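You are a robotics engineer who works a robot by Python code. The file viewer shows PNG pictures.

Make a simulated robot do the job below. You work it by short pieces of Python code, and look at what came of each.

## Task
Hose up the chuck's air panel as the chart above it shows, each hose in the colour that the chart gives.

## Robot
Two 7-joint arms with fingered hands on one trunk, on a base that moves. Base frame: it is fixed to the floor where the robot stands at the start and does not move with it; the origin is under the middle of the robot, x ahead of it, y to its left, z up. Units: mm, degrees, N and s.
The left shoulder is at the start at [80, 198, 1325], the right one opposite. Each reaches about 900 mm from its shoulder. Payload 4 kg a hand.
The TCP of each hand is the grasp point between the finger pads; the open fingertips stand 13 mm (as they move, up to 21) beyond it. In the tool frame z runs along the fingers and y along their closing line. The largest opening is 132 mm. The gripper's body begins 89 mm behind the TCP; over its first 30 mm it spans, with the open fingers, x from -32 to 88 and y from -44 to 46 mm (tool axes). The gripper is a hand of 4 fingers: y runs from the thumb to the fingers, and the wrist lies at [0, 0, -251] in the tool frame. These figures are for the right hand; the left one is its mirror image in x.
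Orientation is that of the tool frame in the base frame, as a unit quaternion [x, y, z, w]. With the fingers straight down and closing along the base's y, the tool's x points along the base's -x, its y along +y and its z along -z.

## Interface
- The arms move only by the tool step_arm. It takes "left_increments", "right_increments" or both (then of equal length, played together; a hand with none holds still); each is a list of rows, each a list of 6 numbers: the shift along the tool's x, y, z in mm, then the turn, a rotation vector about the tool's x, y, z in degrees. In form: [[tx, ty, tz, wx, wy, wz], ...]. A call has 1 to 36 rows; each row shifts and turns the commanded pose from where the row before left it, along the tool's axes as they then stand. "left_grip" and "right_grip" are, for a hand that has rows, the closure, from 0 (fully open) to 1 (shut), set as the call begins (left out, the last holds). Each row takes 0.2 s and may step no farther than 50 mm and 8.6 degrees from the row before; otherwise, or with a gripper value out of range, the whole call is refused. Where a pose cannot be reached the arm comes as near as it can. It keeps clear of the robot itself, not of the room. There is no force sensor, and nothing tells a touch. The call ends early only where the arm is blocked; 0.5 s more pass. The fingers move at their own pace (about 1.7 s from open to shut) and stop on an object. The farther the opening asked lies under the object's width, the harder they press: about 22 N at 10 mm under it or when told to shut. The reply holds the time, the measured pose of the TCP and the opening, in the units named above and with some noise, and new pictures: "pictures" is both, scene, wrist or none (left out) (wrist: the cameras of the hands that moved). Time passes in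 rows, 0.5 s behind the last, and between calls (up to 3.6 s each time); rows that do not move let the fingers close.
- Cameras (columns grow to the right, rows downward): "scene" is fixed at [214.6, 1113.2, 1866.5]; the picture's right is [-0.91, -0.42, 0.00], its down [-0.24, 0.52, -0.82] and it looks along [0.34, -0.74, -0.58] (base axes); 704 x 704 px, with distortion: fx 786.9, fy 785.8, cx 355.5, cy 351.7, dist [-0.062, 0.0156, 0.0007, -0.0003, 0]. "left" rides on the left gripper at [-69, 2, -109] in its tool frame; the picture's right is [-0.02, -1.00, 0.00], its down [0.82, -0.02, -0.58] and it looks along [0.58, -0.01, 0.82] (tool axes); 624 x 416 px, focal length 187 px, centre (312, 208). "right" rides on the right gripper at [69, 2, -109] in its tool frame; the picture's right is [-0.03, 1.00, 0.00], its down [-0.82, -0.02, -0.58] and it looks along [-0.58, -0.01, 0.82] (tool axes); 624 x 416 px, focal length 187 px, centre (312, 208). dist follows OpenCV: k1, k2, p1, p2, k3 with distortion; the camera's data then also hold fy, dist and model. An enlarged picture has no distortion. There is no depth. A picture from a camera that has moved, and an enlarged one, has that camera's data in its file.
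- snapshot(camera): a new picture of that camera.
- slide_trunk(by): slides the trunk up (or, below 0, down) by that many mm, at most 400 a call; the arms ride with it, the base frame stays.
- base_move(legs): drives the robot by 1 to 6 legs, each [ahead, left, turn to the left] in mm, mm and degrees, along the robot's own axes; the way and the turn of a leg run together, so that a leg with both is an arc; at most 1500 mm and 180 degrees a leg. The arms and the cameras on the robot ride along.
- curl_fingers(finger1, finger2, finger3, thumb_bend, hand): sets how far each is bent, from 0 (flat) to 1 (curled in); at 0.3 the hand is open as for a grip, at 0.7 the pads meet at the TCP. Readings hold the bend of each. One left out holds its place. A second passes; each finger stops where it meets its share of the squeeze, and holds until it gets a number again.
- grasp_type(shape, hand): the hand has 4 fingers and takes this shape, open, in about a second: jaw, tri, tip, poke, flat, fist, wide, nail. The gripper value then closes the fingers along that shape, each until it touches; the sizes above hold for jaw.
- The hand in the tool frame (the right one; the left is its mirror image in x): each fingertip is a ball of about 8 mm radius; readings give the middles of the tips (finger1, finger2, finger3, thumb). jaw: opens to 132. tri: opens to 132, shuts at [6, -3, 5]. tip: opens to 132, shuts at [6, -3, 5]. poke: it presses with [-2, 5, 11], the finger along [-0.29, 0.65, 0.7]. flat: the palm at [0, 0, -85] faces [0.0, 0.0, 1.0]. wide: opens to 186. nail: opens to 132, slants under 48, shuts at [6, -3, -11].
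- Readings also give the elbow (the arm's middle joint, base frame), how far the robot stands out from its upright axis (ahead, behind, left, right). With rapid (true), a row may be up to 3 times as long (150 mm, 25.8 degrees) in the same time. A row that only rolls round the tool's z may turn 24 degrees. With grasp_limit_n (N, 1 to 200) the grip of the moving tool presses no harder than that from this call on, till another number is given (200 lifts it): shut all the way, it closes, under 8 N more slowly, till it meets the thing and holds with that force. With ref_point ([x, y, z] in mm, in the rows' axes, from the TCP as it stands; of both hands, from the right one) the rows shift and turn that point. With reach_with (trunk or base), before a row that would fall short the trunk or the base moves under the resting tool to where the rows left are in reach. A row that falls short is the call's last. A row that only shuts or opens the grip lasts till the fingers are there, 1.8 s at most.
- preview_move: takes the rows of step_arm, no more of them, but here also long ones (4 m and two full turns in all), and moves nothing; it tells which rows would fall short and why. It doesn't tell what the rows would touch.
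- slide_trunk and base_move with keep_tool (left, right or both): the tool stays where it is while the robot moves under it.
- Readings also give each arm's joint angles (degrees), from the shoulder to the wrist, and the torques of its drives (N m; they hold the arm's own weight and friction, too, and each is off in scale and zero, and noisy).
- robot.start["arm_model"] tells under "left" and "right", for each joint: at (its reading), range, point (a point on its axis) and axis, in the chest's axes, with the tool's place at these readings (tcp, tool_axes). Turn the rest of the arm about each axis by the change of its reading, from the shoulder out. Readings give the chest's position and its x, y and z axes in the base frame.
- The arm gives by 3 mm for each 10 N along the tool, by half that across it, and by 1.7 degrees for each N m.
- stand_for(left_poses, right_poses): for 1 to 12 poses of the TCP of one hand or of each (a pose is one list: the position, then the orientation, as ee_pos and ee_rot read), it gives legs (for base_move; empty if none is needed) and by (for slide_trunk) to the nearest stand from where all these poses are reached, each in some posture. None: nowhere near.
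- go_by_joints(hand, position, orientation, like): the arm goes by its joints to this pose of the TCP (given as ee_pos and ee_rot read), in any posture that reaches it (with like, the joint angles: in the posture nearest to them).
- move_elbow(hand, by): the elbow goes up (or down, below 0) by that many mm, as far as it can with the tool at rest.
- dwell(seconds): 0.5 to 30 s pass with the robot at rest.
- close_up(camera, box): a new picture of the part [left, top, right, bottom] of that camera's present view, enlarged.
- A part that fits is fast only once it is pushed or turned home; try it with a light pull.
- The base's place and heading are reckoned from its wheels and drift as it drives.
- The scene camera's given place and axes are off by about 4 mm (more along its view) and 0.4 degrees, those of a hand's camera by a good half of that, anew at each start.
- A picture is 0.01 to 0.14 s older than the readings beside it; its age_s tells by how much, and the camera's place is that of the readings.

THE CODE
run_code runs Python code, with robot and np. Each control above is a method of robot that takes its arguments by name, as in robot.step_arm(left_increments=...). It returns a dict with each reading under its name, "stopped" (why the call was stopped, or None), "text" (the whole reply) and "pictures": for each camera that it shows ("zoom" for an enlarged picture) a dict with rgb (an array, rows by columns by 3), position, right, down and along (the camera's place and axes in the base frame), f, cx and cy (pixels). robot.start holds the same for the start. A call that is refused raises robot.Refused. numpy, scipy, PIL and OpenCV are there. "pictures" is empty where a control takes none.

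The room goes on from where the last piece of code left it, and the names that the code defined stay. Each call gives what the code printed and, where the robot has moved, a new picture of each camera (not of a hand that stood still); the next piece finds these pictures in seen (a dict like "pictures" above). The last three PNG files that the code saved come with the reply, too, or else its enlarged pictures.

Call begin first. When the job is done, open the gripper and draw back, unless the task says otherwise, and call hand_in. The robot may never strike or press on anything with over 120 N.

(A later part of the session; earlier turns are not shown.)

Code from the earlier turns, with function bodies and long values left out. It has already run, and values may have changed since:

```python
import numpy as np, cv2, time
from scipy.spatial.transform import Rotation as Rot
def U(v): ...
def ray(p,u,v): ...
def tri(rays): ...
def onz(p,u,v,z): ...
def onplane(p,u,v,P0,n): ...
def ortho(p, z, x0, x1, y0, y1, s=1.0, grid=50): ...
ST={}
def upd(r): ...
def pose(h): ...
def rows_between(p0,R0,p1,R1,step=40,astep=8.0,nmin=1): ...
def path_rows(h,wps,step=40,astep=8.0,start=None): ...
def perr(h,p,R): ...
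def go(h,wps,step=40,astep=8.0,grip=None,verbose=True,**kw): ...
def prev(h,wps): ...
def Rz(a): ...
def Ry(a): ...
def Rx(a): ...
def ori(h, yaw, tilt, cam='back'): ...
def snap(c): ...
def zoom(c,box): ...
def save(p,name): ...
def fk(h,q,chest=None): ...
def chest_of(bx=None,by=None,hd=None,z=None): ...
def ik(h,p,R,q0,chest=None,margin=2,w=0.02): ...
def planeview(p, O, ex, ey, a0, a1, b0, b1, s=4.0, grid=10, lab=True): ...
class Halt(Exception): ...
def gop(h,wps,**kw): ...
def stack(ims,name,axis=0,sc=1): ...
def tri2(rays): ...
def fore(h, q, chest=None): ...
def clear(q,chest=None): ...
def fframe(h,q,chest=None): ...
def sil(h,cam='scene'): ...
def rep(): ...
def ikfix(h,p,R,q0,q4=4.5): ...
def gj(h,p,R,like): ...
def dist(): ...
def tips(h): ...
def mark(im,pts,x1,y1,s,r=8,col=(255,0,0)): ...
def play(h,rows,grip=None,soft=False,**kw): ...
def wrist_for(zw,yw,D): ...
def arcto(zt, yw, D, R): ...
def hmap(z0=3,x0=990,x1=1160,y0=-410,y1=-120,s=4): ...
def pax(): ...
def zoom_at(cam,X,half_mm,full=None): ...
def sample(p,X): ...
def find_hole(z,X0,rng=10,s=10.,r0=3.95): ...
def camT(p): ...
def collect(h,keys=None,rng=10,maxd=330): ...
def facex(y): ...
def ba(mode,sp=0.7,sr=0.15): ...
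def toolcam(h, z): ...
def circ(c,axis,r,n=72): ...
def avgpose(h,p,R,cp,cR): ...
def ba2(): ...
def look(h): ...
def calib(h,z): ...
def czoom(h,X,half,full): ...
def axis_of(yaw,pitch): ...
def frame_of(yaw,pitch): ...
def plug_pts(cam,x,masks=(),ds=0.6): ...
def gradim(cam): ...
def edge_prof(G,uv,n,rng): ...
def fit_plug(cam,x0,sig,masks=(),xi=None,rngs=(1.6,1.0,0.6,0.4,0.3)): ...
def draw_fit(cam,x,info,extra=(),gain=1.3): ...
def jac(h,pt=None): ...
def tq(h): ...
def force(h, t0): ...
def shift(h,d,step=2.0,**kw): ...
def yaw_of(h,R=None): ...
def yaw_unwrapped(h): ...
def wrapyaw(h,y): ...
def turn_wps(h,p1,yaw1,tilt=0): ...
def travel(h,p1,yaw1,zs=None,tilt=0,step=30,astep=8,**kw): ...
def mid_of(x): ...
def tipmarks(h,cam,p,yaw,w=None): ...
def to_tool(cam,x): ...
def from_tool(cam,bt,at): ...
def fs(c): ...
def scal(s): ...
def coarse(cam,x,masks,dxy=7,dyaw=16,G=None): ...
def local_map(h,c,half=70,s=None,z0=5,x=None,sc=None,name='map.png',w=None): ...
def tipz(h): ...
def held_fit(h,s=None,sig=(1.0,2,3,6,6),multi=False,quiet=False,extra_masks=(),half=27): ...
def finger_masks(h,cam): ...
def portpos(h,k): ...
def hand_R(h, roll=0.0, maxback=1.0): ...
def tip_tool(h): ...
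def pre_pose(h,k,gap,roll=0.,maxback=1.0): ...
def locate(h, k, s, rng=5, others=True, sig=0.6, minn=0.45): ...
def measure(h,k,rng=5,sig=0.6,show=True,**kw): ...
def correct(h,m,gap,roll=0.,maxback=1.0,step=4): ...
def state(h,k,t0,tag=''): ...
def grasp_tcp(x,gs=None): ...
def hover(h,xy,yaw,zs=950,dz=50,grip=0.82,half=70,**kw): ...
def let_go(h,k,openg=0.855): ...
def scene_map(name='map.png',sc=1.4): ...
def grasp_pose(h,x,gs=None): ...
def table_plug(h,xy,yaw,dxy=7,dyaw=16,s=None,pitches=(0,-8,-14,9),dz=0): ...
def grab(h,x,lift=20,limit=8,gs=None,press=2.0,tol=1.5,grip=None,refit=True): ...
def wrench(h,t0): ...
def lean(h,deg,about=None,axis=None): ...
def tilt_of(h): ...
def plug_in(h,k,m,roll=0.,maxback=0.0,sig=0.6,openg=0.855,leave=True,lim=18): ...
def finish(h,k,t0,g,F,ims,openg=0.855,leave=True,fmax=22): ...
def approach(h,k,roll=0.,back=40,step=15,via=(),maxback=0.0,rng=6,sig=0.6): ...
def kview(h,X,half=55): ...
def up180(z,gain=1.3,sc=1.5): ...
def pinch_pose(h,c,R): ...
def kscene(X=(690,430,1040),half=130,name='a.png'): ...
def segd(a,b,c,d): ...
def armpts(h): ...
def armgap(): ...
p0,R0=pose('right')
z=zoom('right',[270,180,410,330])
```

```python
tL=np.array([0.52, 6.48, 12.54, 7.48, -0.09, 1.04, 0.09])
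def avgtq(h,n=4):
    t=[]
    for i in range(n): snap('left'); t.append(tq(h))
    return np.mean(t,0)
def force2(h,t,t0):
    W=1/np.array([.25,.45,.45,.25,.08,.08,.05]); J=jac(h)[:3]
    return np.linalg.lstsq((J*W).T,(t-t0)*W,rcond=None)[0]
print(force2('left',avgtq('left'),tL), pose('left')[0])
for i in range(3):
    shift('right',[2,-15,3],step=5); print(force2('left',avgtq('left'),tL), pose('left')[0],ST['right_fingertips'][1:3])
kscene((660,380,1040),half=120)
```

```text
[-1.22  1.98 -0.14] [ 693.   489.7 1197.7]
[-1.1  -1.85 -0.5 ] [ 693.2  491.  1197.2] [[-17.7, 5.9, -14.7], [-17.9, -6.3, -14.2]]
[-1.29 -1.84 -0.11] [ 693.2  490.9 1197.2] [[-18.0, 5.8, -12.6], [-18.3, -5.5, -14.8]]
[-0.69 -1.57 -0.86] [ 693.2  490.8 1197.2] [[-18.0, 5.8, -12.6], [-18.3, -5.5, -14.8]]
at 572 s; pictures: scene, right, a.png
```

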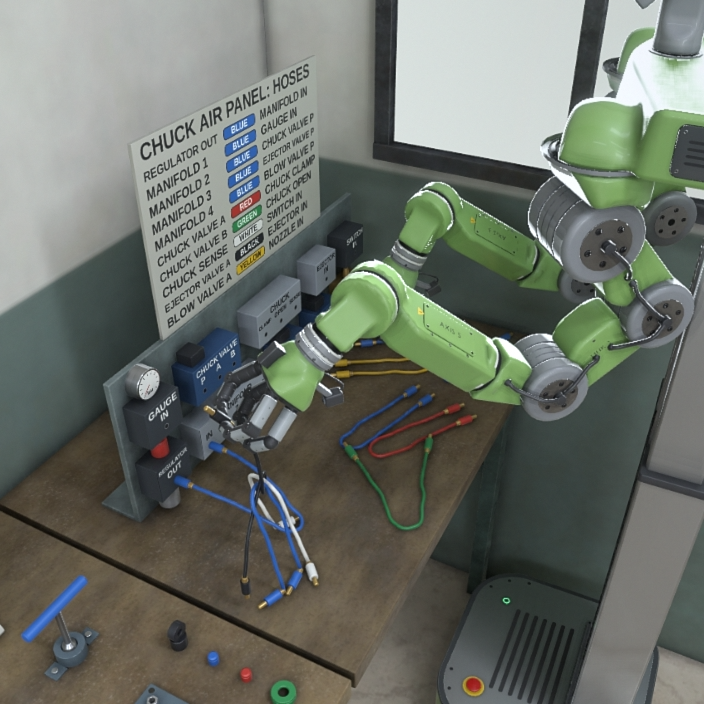

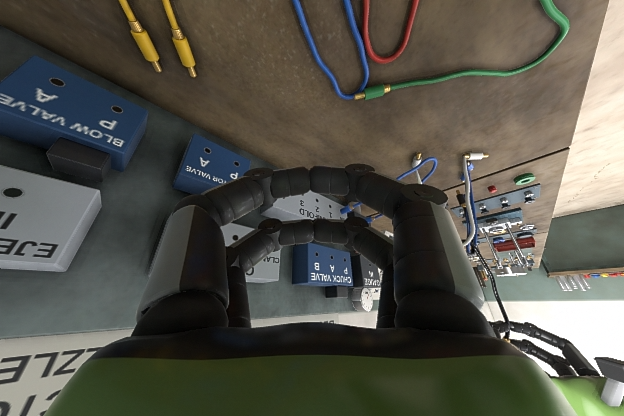

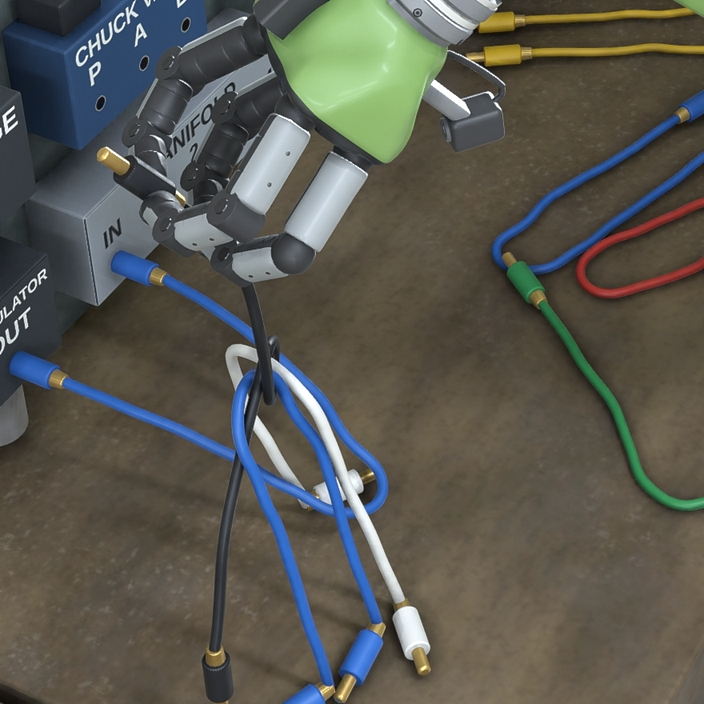

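```python
gop('right',[(np.array([690,170,1030.]),ori('right',62,25))],step=20,astep=5,grip=0.0); print(armgap()[0])
r=look('right'); z=czoom('right',np.array([660,460,1060.]),60,r); save(up180(z),'a.png')
z=czoom('right',np.array([650,420,920.]),130,r); save(up180(z),'b.png')
z=zoom('scene',[220,455,300,535]); save(z,'c.png')
```

```text
right at [ 691.3  171.2 1028.8] err [ 1.3  1.2 -1.2] [-0.25  0.31  0.04] w 130.6 q [-43.4, -7.0, 53.9, 64.9, 153.9, 107.2, 38.0]
271.8110341184473
at 574 s; pictures: scene, right, a.png, b.png, c.png
```

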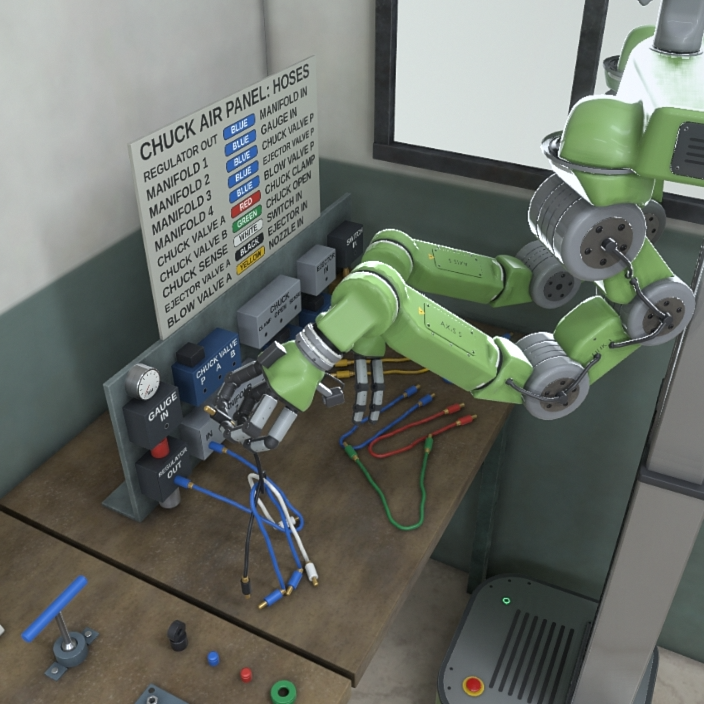

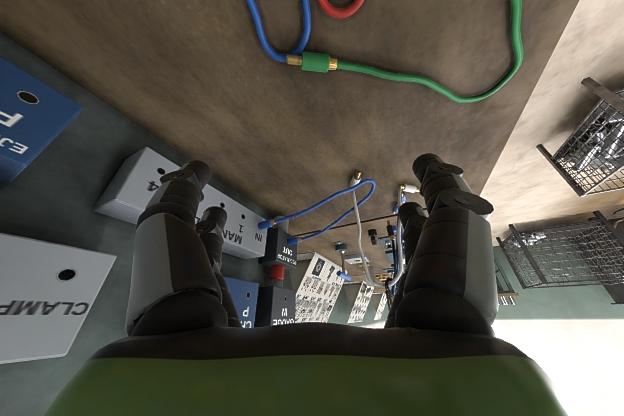

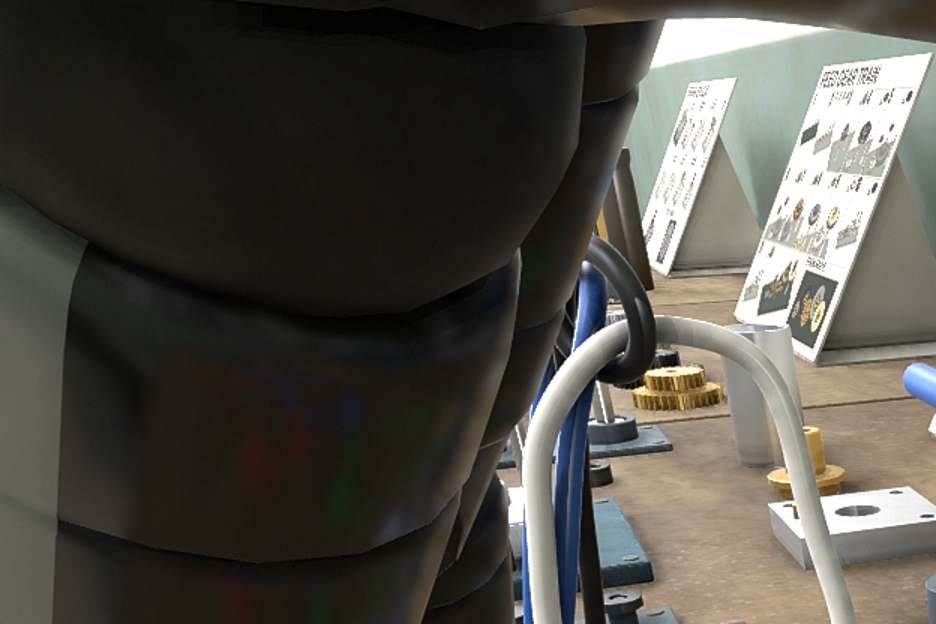

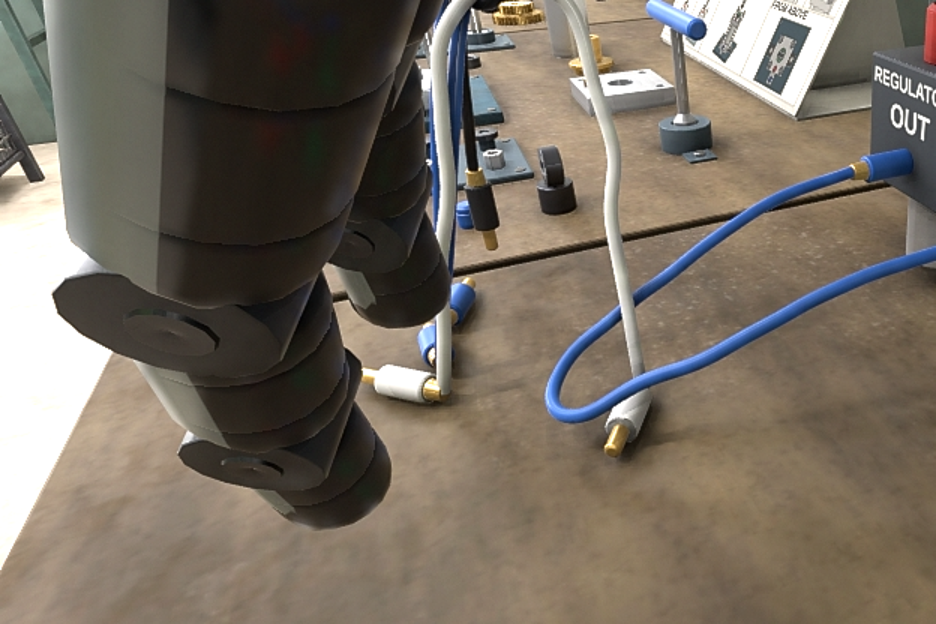

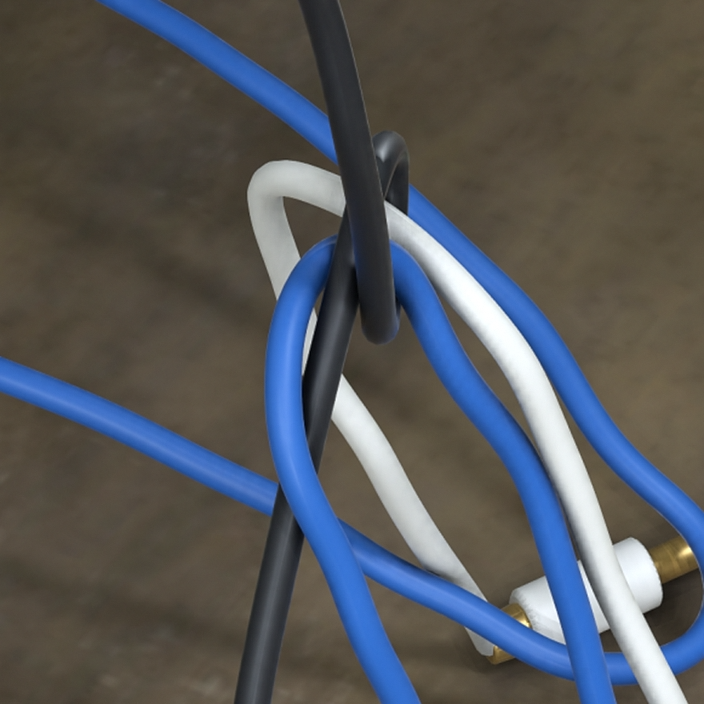

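```python
pl,Rl=pose('left')
w=[(np.array([700,470,1270.]),ori('left',40,55)),(np.array([700,450,1340.]),ori('left',36,60))]
w2=[(np.array([690,330,1345.]),ori('left',20,60)),(np.array([735,190,1330.]),ori('left',0,60))]
print(prev('left',w+w2)[:500])
gop('right',[(np.array([680,0,1030.]),ori('right',40,20))],step=25,astep=5)
gop('left',w,step=10,astep=4); print(armgap()[0])
kscene((660,420,1100),half=150)
```

```text
every row is in reach
left fingertips at the last pose, as now bent (base frame): [[718.0, 181.0, 1319.0], [734.0, 178.0, 1352.0], [735.0, 202.0, 1351.0], [717.0, 198.0, 1320.0]]
right at [ 678.1   -0.1 1030.5] err [-1.9 -0.1  0.5] [-0.05 -0.13  0.23] w 130.6 q [-29.3, -31.1, 62.7, 84.8, 143.7, 118.9, 39.3]
left at [ 701.7  448.8 1340.9] err [ 1.7 -1.2  0.9] [-0.17  0.29  0.01] w 4.4 q [36.4, -35.2, 88.3, 98.8, 36.7, -112.4, -53.0]
346.28506923545217
at 580 s; pictures: scene, right, left, a.png
```

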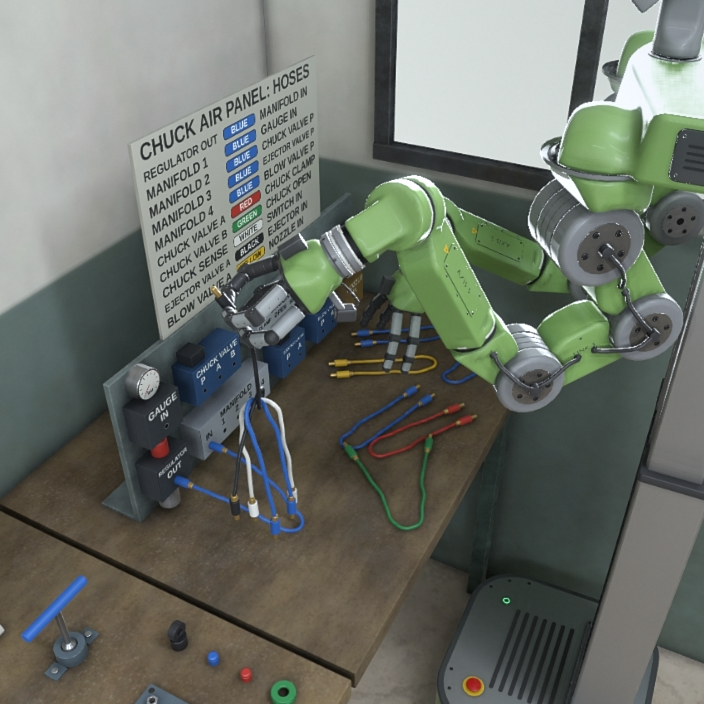

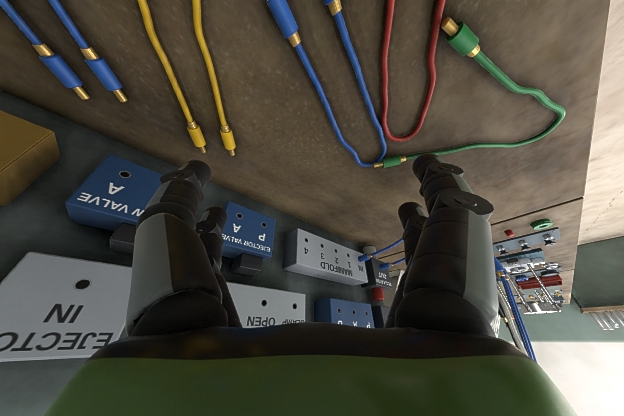

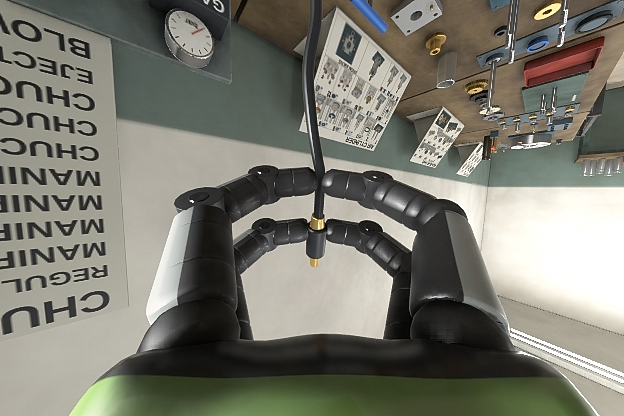

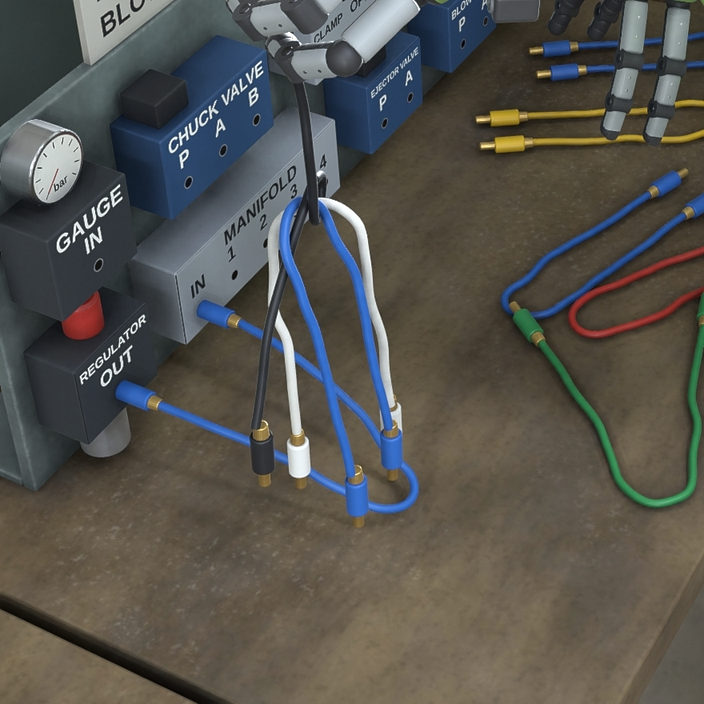

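```python
w=[(np.array([690,330,1345.]),ori('left',10,60)),(np.array([700,220,1345.]),ori('left',-30,58)),(np.array([710,150,1340.]),ori('left',-70,55))]
print(prev('left',w)[:400])
w_=w+[(np.array([710,130,1340.]),ori('left',-100,55))]
print(prev('left',w_)[:400])
q=ST['left_joint angles']
for p_,R_ in w_:
    q,e=ik('left',p_,R_,q); print(q,e)
```

```text
left hand would fall short: row 8 (row 8: joint 3, 6 at its end (1 is at the shoulder); short by 11.0 mm and 8.0 degrees; no clear posture reaches the last pose from here; it does with the base 0.0 mm ahead and 100.0 to the left; it does with the tool turned by [3.0, -8.0, 12.0] degrees about the base axes; with reach_with the robot looks for a place from which the rows are in reach)
left fingerti
left hand would fall short: row 8, 9, 10 (row 8: joint 3, 6 at its end (1 is at the shoulder); short by 11.0 mm and 8.0 degrees; no clear posture reaches the last pose from here; it does with the base 0.0 mm ahead and 200.0 to the left; it does with the tool turned by [-3.0, -17.0, 25.0] degrees about the base axes; with reach_with the robot looks for a place from which the rows are in reach)
left
[  37.38  -48.62   90.34  112.32   63.31 -118.79  -61.23] 0.007493766307911483
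[  38.3   -37.67   93.     96.68  109.09 -139.1   -63.96] 0.01971648492343186
[  28.02  -17.9    93.     66.13  144.05 -162.    -63.7 ] 15.201158929901988
[  20.83   -8.95   93.     45.04  149.8  -162.    -82.82] 72.43654466757228
at 582 s; pictures: scene
```

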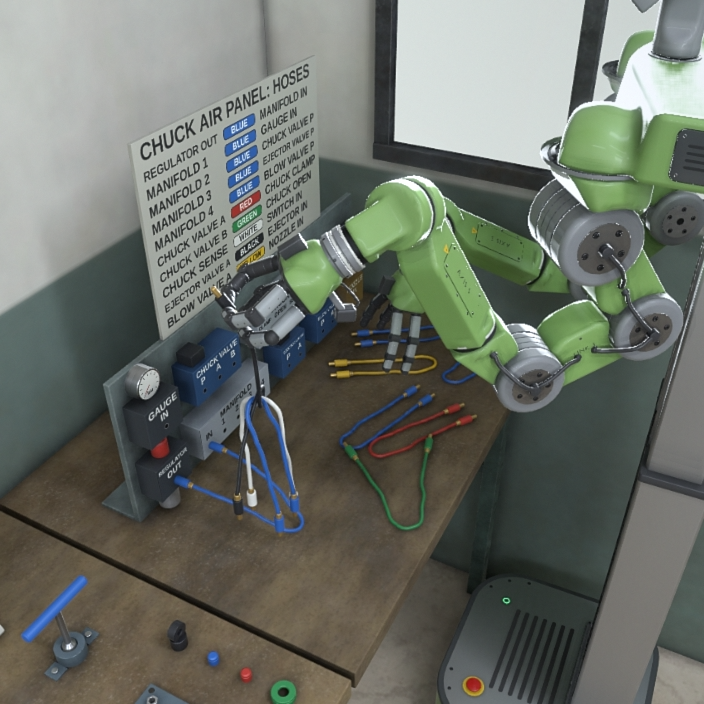

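```python
w=[(np.array([690,330,1345.]),ori('left',10,60)),(np.array([705,240,1340.]),ori('left',-25,58)),(np.array([720,190,1330.]),ori('left',-50,55))]
gop('left',w,step=8,astep=3); print(armgap()[0])
upd(robot.dwell(seconds=5))
kscene((720,190,1100),half=120)
r=look('right'); z=czoom('right',np.array([720,190,980.]),90,r); save(up180(z),'b.png')
```

```text
STOPPED stopped in row 12 (left hand): the arm was blocked; the commanded pose is now the measured one [ 691.8  368.3 1343.3] [38.2, -41.2, 88.1, 110.0, 58.4, -120.9, -56.3]
Traceback (most recent call last):
  File "code128", line 2, in <module>
    gop('left',w,step=8,astep=3); print(armgap()[0])
    ~~~^^^^^^^^^^^^^^^^^^^^^^^^^
  File "code48", line 12, in play
    raise Halt(bad)
Halt: stopped in row 12 (left hand): the arm was blocked; the commanded pose is now the measured one
at 585 s; pictures: scene, left
```

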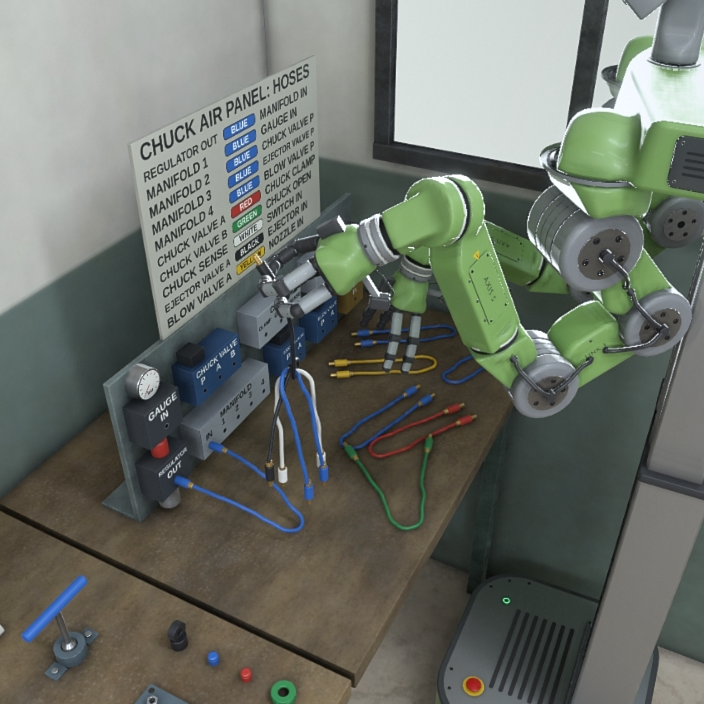

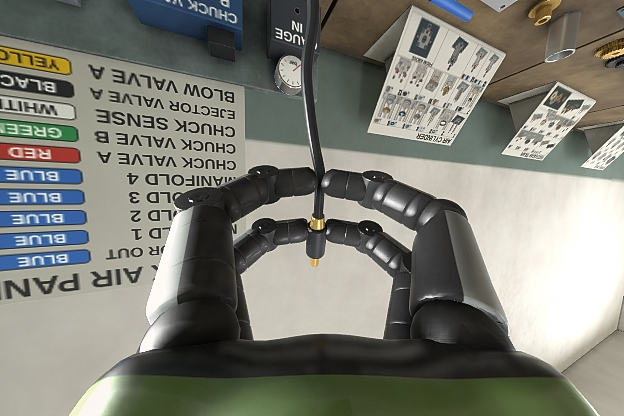

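```python
def qpath(h,wps,n=4):
    q=np.array(ST[h+'_joint angles'],float); p,R=pose(h); out=[]
    for p1,R1 in wps:
        rv=Rot.from_matrix(R.T@R1).as_rotvec()
        for t in np.linspace(0,1,n+1)[1:]:
            q,e=ik(h,p+(p1-p)*t,R@Rot.from_rotvec(rv*t).as_matrix(),q); out.append(np.r_[q,e])
        p,R=np.array(p1,float),R1
    return np.array(out)
w=[(np.array([720,385,1345.]),ori('left',0,56)),(np.array([720,360,1345.]),ori('left',-30,54)),(np.array([730,260,1340.]),ori('left',-45,54)),(np.array([735,190,1330.]),ori('left',-48,52))]
print(qpath('left',w,2)); print(prev('left',w)[:200]); print(ST['chest position'])
```

```text
[[  44.73  -36.24   92.66   97.52   72.64 -123.93  -61.83    0.01]
 [  48.87  -26.3    93.     85.28   86.66 -130.24  -63.97    0.01]
 [  52.6   -18.8    93.     74.57  106.66 -139.92  -66.54    0.01]
 [  53.3   -10.25   93.     61.47  126.1  -152.75  -65.5     0.01]
 [  47.8   -12.38   93.     64.33  131.16 -156.61  -61.99    0.  ]
 [  41.48  -13.77   93.     65.93  134.07 -158.83  -60.12    0.  ]
 [  36.06  -16.32   92.43   70.75  130.16 -157.5   -58.84    0.  ]
 [  30.15  -17.83   91.25   74.97  125.74 -156.07  -57.6     0.  ]]
every row is in reach
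left fingertips at the last pose, as now bent (base frame): [[717.0, 198.0, 1322.0], [728.0, 181.0, 1352.0], [747.0, 196.0, 1351.0], [729.0, 210.0, 1323.0]]
[251.9, -11.9, 1417.0]
at 587 s; pictures: scene
```

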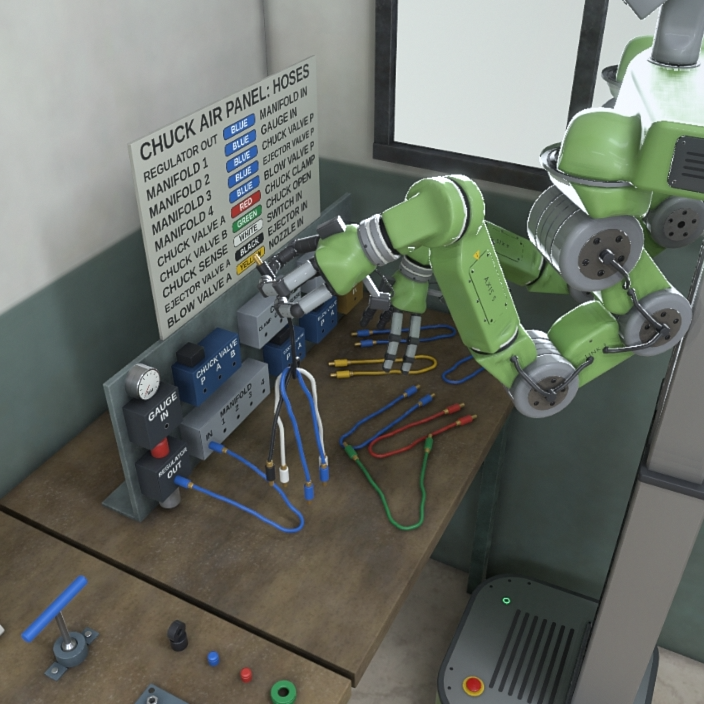

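```python
gop('left',w,step=8,astep=3); print(armgap()[0])
upd(robot.dwell(seconds=5))
kscene((720,190,1100),half=120)
r=look('right'); z=czoom('right',np.array([720,190,980.]),90,r); save(up180(z),'b.png')
```

```text
left at [ 734.5  190.6 1330.8] err [-0.5  0.6  0.8] [-0.32  0.03 -0.1 ] w 4.4 q [30.5, -18.0, 93.8, 72.9, 127.1, -156.8, -56.5]
282.1980269095549
at 601 s; pictures: scene, left, a.png, b.png
```

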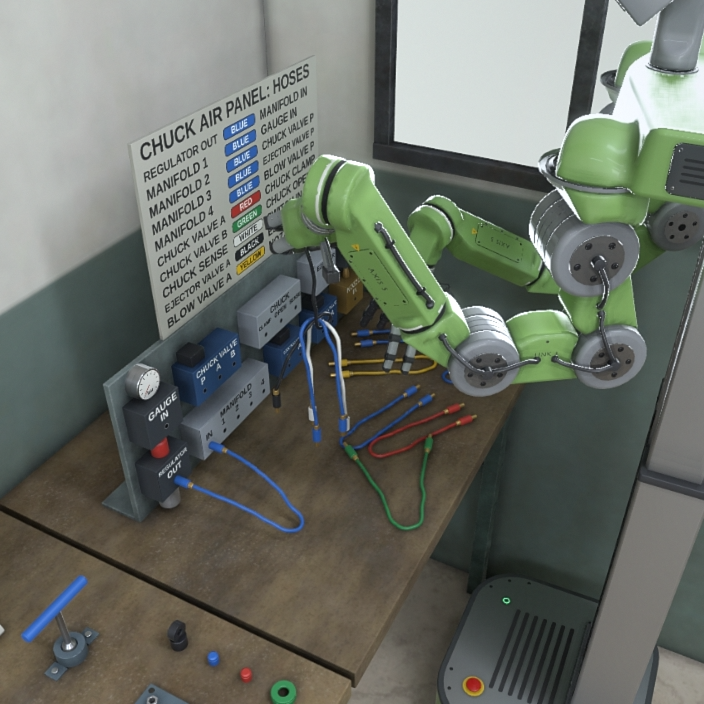

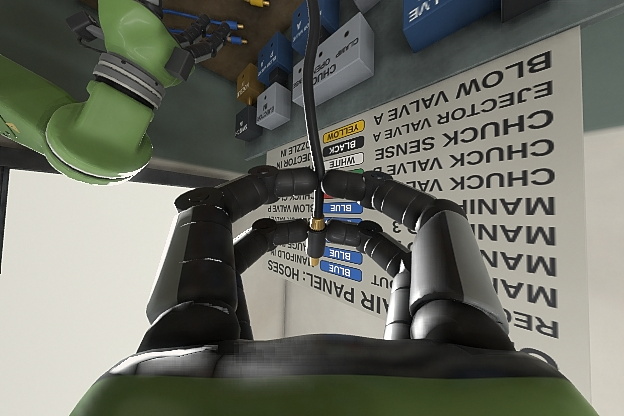

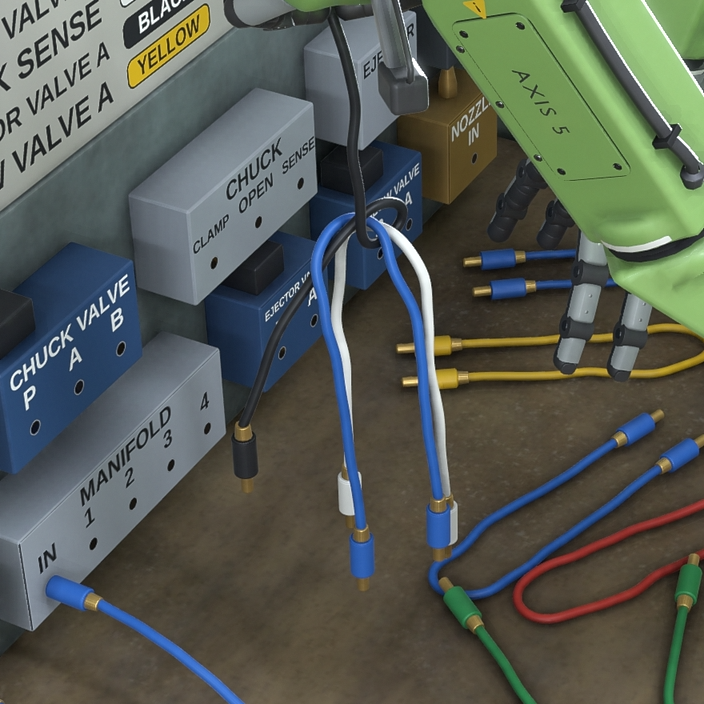

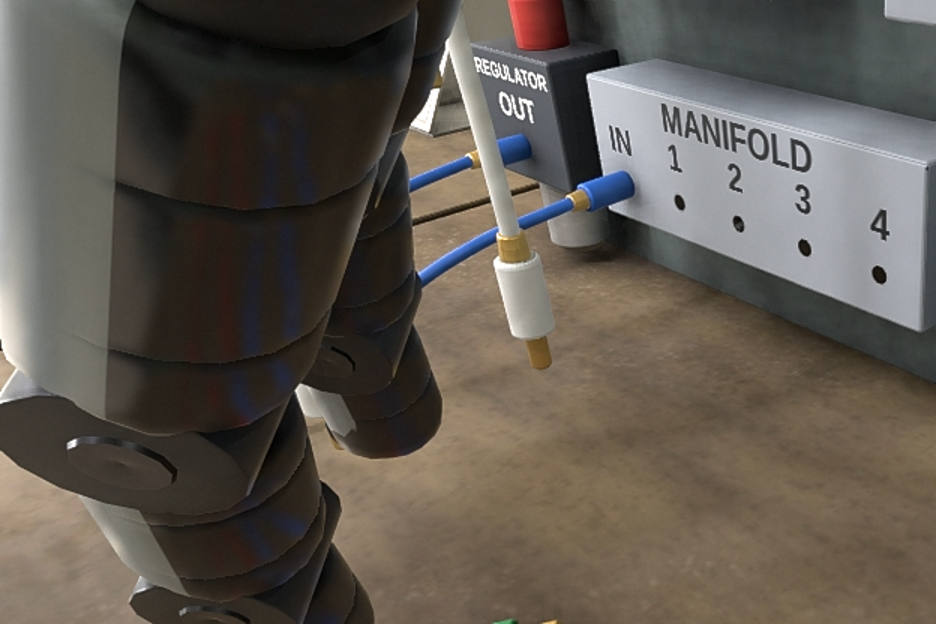

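```python
print(qpath('right',[(np.array([700,20,1080.]),ori('right',72,30))],2))
gop('right',[(np.array([700,20,1080.]),ori('right',72,30))],step=15,astep=5); print(armgap()[0])
r=look('right'); z=czoom('right',np.array([720,200,1160.]),55,r); save(up180(z),'b.png')
z=zoom('scene',[280,285,360,365]); save(z,'c.png')
z=czoom('right',np.array([740,220,1050.]),130,r); save(up180(z),'a.png')
```

```text
[[-24.03 -32.91  74.31  77.89 152.3  121.11  20.4    0.  ]
 [-19.22 -28.09  76.01  72.52 160.15 125.14   1.31   0.  ]]
right at [ 700.3   19.1 1081.3] err [ 0.3 -0.9  1.3] [0.05 0.08 0.08] w 130.6 q [-19.0, -29.3, 76.5, 72.5, 161.0, 124.0, 1.5]
275.94098067917247
at 603 s; pictures: scene, right, b.png, c.png, a.png
```

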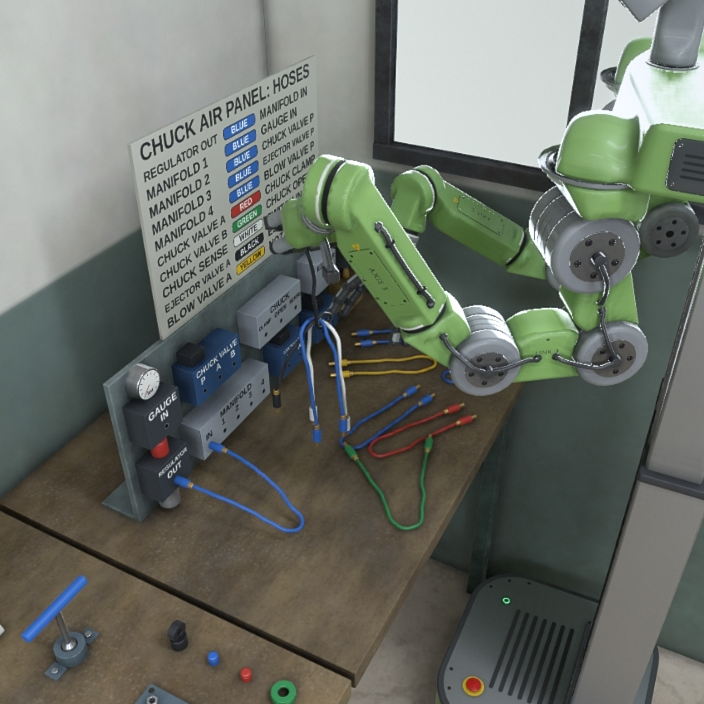

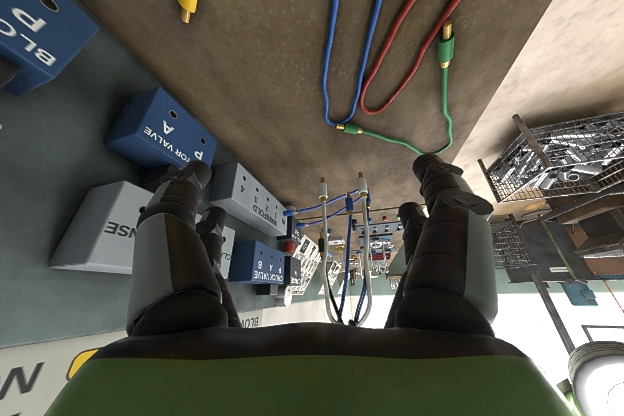

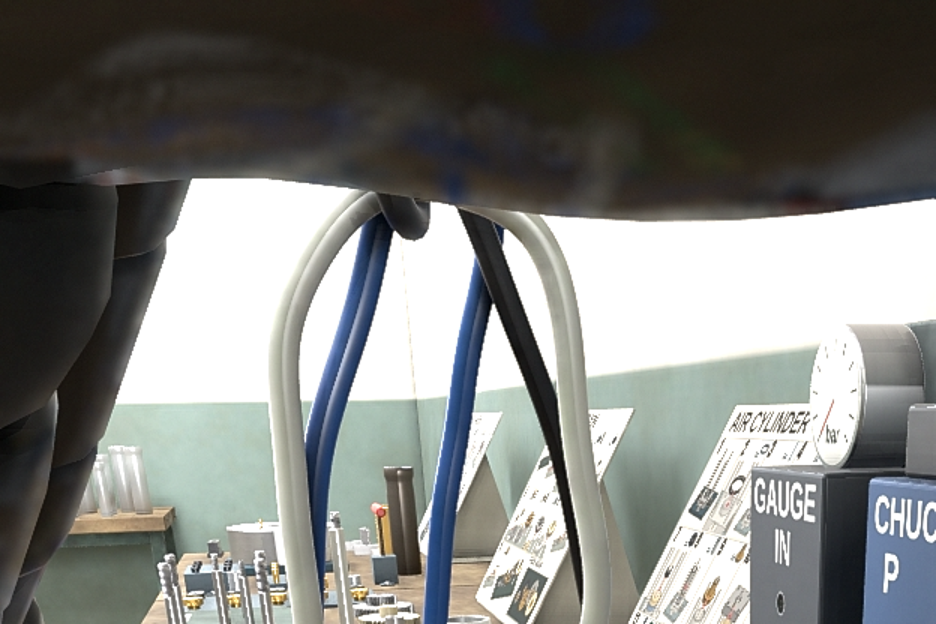

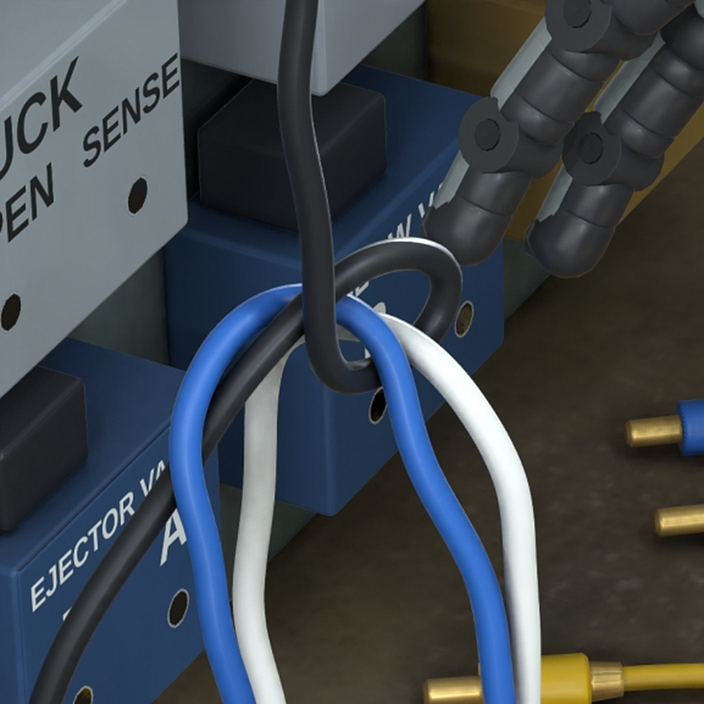

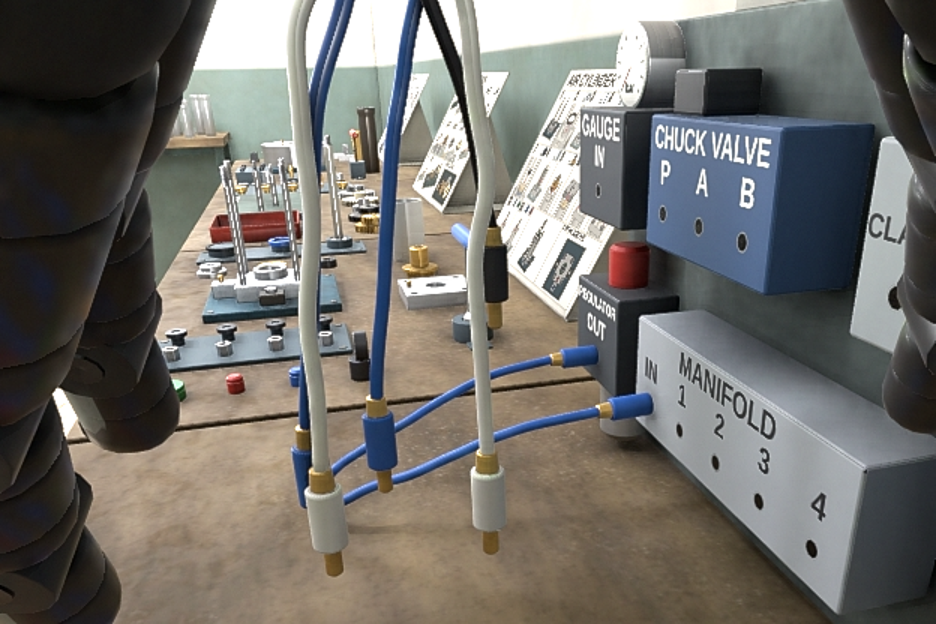

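```python
r=look('right'); s=scal(snap('scene'))
def zc(u,v): return z_,(936-u)/1.5,(624-v)/1.5
z_=z
for nm,(u,v),(a,b) in [('white+x',(488,503),(312,413)),('white-x',(327,520),(348,423)),('blue+x',(379,441),(317,435)),('blue-x',(302,476),(343,423)),('black',(496,273),(277,399))]:
    print(nm,*tri([ray(*zc(u,v)),ray(s,a,b)]))
print(tri([ray(r,351,324),ray(s,320,329)]))
gop('right',[(np.array([640,-200,1040.]),ori('right',10,10))],step=25,astep=6)
```

```text
white+x [736.5  181.65 979.84] [1.83 1.83]
white-x [669.01 182.63 983.67] [1.13 1.13]
blue+x [699.37 237.77 988.47] [0.19 0.19]
blue-x [665.94 200.66 996.8 ] [2.72 2.72]
black [ 762.78  254.16 1056.97] [0.03 0.03]
(array([ 709.31,  197.46, 1176.77]), array([0.87, 0.87]))
right at [ 640.7 -200.9 1038.9] err [ 0.7 -0.9 -1.1] [ 0.1  -0.47 -0.09] w 130.6 q [-1.1, -53.4, 80.5, 88.2, 133.0, 132.8, 32.4]
at 606 s; pictures: scene, right
```

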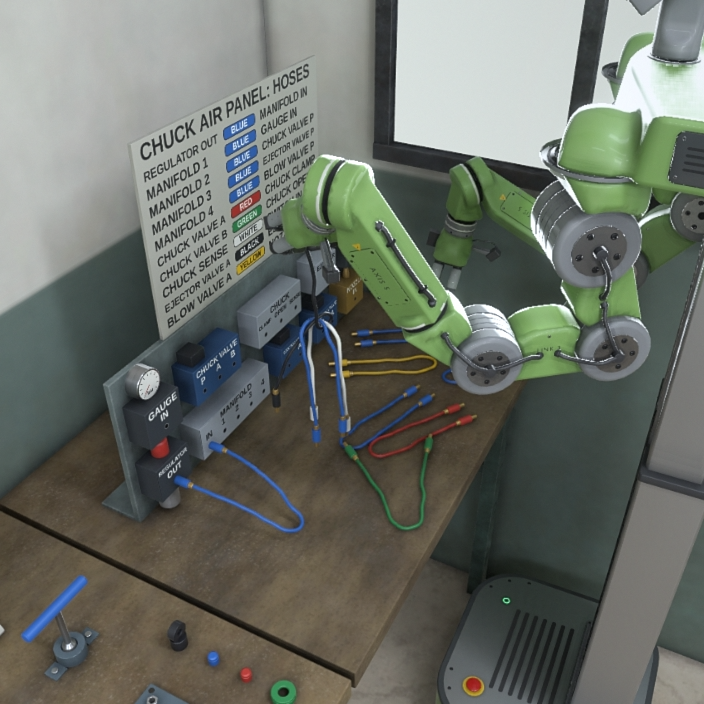

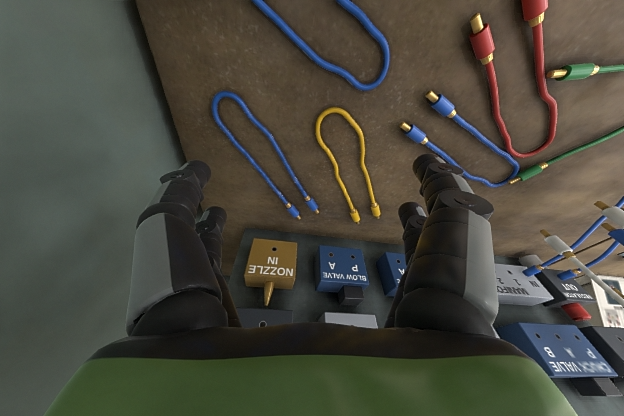

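```python
w=[(np.array([785,205,1300.]),ori('left',-48,50)),(np.array([785,205,1250.]),ori('left',-48,46)),(np.array([785,160,1228.]),ori('left',-50,42)),(np.array([783,100,1200.]),ori('left',-52,38))]
w2=[(np.array([780,40,1155.]),ori('left',-55,34)),(np.array([778,-10,1100.]),ori('left',-58,30)),(np.array([775,-45,1040.]),ori('left',-60,25))]
print(qpath('left',w+w2,1)); print(prev('left',w+w2)[:200])
gop('left',w,step=8,astep=3); print(armgap()[0])
kscene((760,130,1000),half=100)
```

```text
[[  27.58   -6.4    78.43   71.5   115.52 -149.91  -67.      0.01]
 [  25.8    -8.91   73.04   75.56  109.83 -149.34  -71.11    0.  ]
 [  17.62  -10.5    71.34   78.57  103.25 -149.21  -69.51    0.  ]
 [   6.77  -10.91   66.98   82.47   93.32 -146.51  -68.39    0.  ]
 [  -3.84   -9.16   58.85   84.84   81.47 -140.43  -71.36    0.  ]
 [ -12.35   -5.9    49.8    83.92   69.79 -132.04  -76.92    0.  ]
 [ -18.75   -1.99   41.73   79.92   59.49 -124.05  -81.76    0.  ]]
every row is in reach
left fingertips at the last pose, as now bent (base frame): [[760.0, -31.0, 1040.0], [773.0, -60.0, 1057.0], [794.0, -48.0, 1056.0], [774.0, -22.0, 1041.0]]
left at [ 785.2   99.9 1199.3] err [ 2.2 -0.1 -0.7] [ 0.41 -0.12  0.07] w 4.4 q [6.5, -11.7, 67.5, 82.1, 91.6, -145.1, -70.1]
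348.58615310589636
at 614 s; pictures: scene, left, a.png
```

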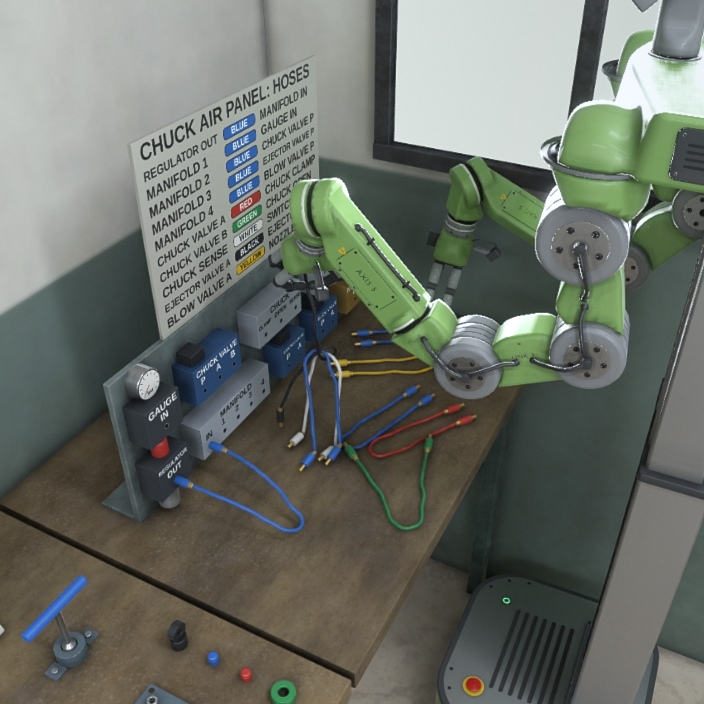

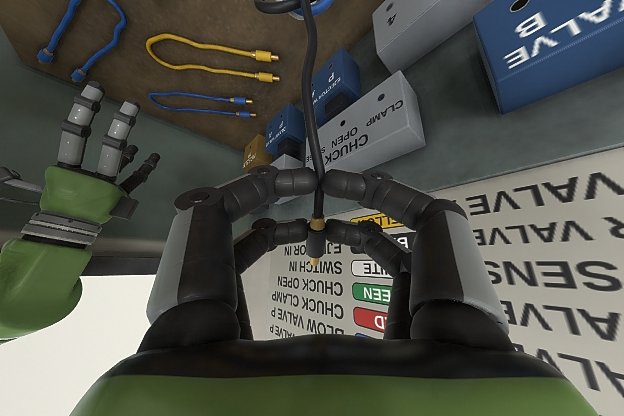

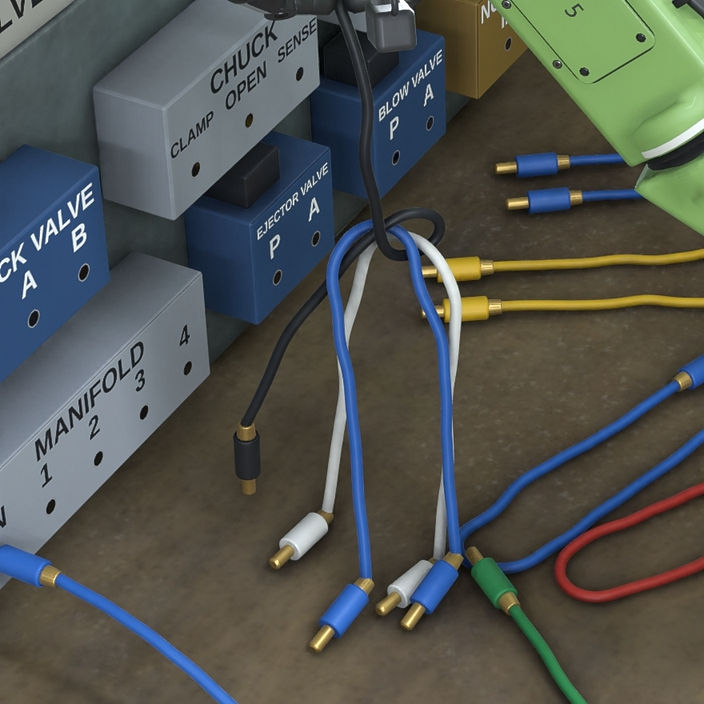

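```python
w2=[(np.array([785,35,1158.]),ori('left',-55,34)),(np.array([783,-20,1105.]),ori('left',-58,30)),(np.array([780,-50,1045.]),ori('left',-60,25))]
gop('left',w2,step=8,astep=3); print(armgap()[0])
kscene((760,80,920),half=85)
```

```text
left at [ 778.9  -51.3 1046.2] err [-1.1 -1.3  1.2] [-0.37  0.03  0.1 ] w 4.4 q [-19.2, -2.0, 43.4, 78.0, 59.0, -123.1, -81.8]
204.48707621751402
at 622 s; pictures: scene, left, a.png
```

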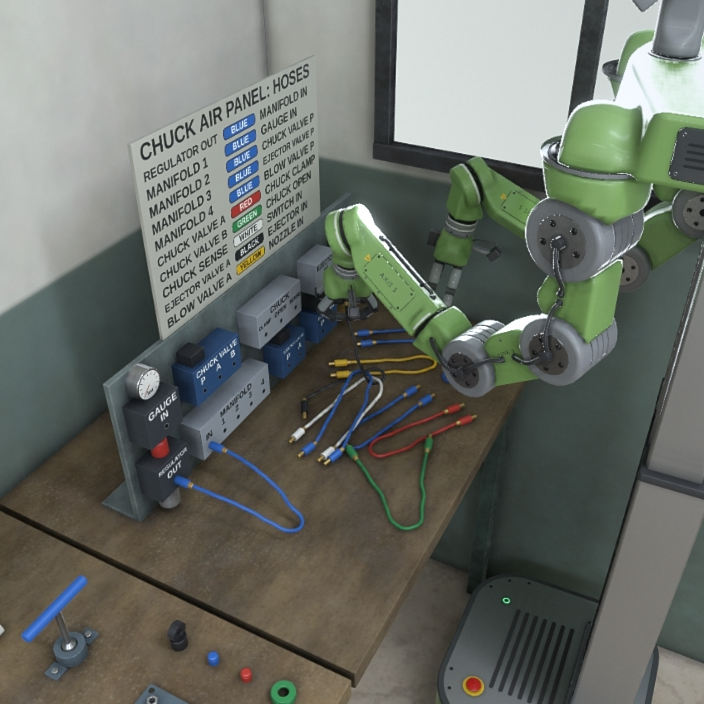

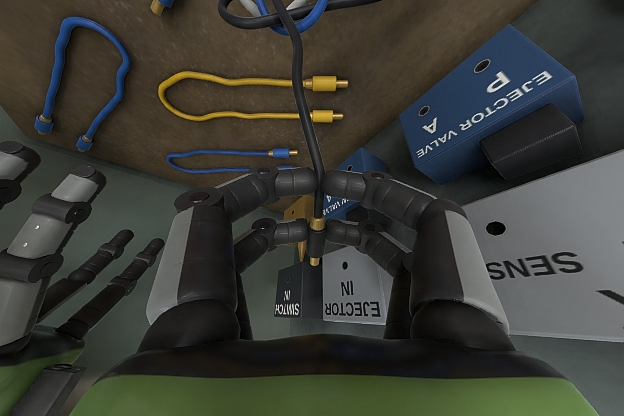

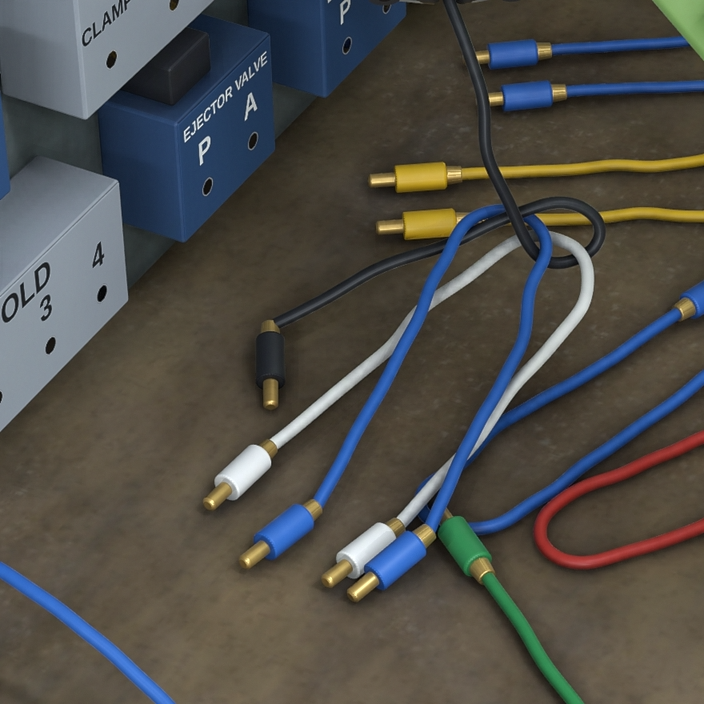

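```python
w=[(np.array([775,10,1035.]),ori('left',-15,15)),(np.array([768,85,1010.]),ori('left',35,10)),(np.array([760,165,965.]),ori('left',80,5))]
print(qpath('left',w,2))
gop('left',w,step=8,astep=5); print(armgap()[0])
gop('right',[(np.array([690,-150,1010.]),ori('right',70,5))],step=20,astep=6); print(armgap()[0])
r=look('right'); z=czoom('right',np.array([745,50,890.]),90,r); save(up180(z),'b.png')
kscene((760,80,920),half=85)
```

```text
[[ -20.59   -5.34   46.99   78.05   50.67 -125.18  -59.73    0.  ]
 [ -21.68   -6.48   51.07   73.84   45.22 -130.16  -36.27    0.  ]
 [ -19.64   -8.7    54.28   70.22   42.38 -131.99  -13.41    0.  ]
 [ -16.42   -9.39   57.67   64.05   41.85 -134.45    9.36    0.  ]
 [ -10.9   -10.26   58.44   60.12   41.82 -132.75   25.87    0.  ]
 [  -4.64   -9.96   58.45   55.66   42.21 -130.42   41.33    0.  ]]
left at [762.5 164.6 963.6] err [ 2.5 -0.4 -1.4] [ 0.22  0.11 -0.31] w 4.3 q [-5.0, -10.5, 60.3, 54.3, 41.8, -130.5, 41.3]
359.093613572065
right at [ 689.6 -151.  1008.3] err [-0.4 -1.  -1.7] [0.13 0.61 0.05] w 130.6 q [-7.1, -36.1, 85.7, 57.0, 136.3, 132.3, -20.9]
313.23180796981313
at 632 s; pictures: scene, right, left, b.png, a.png
```

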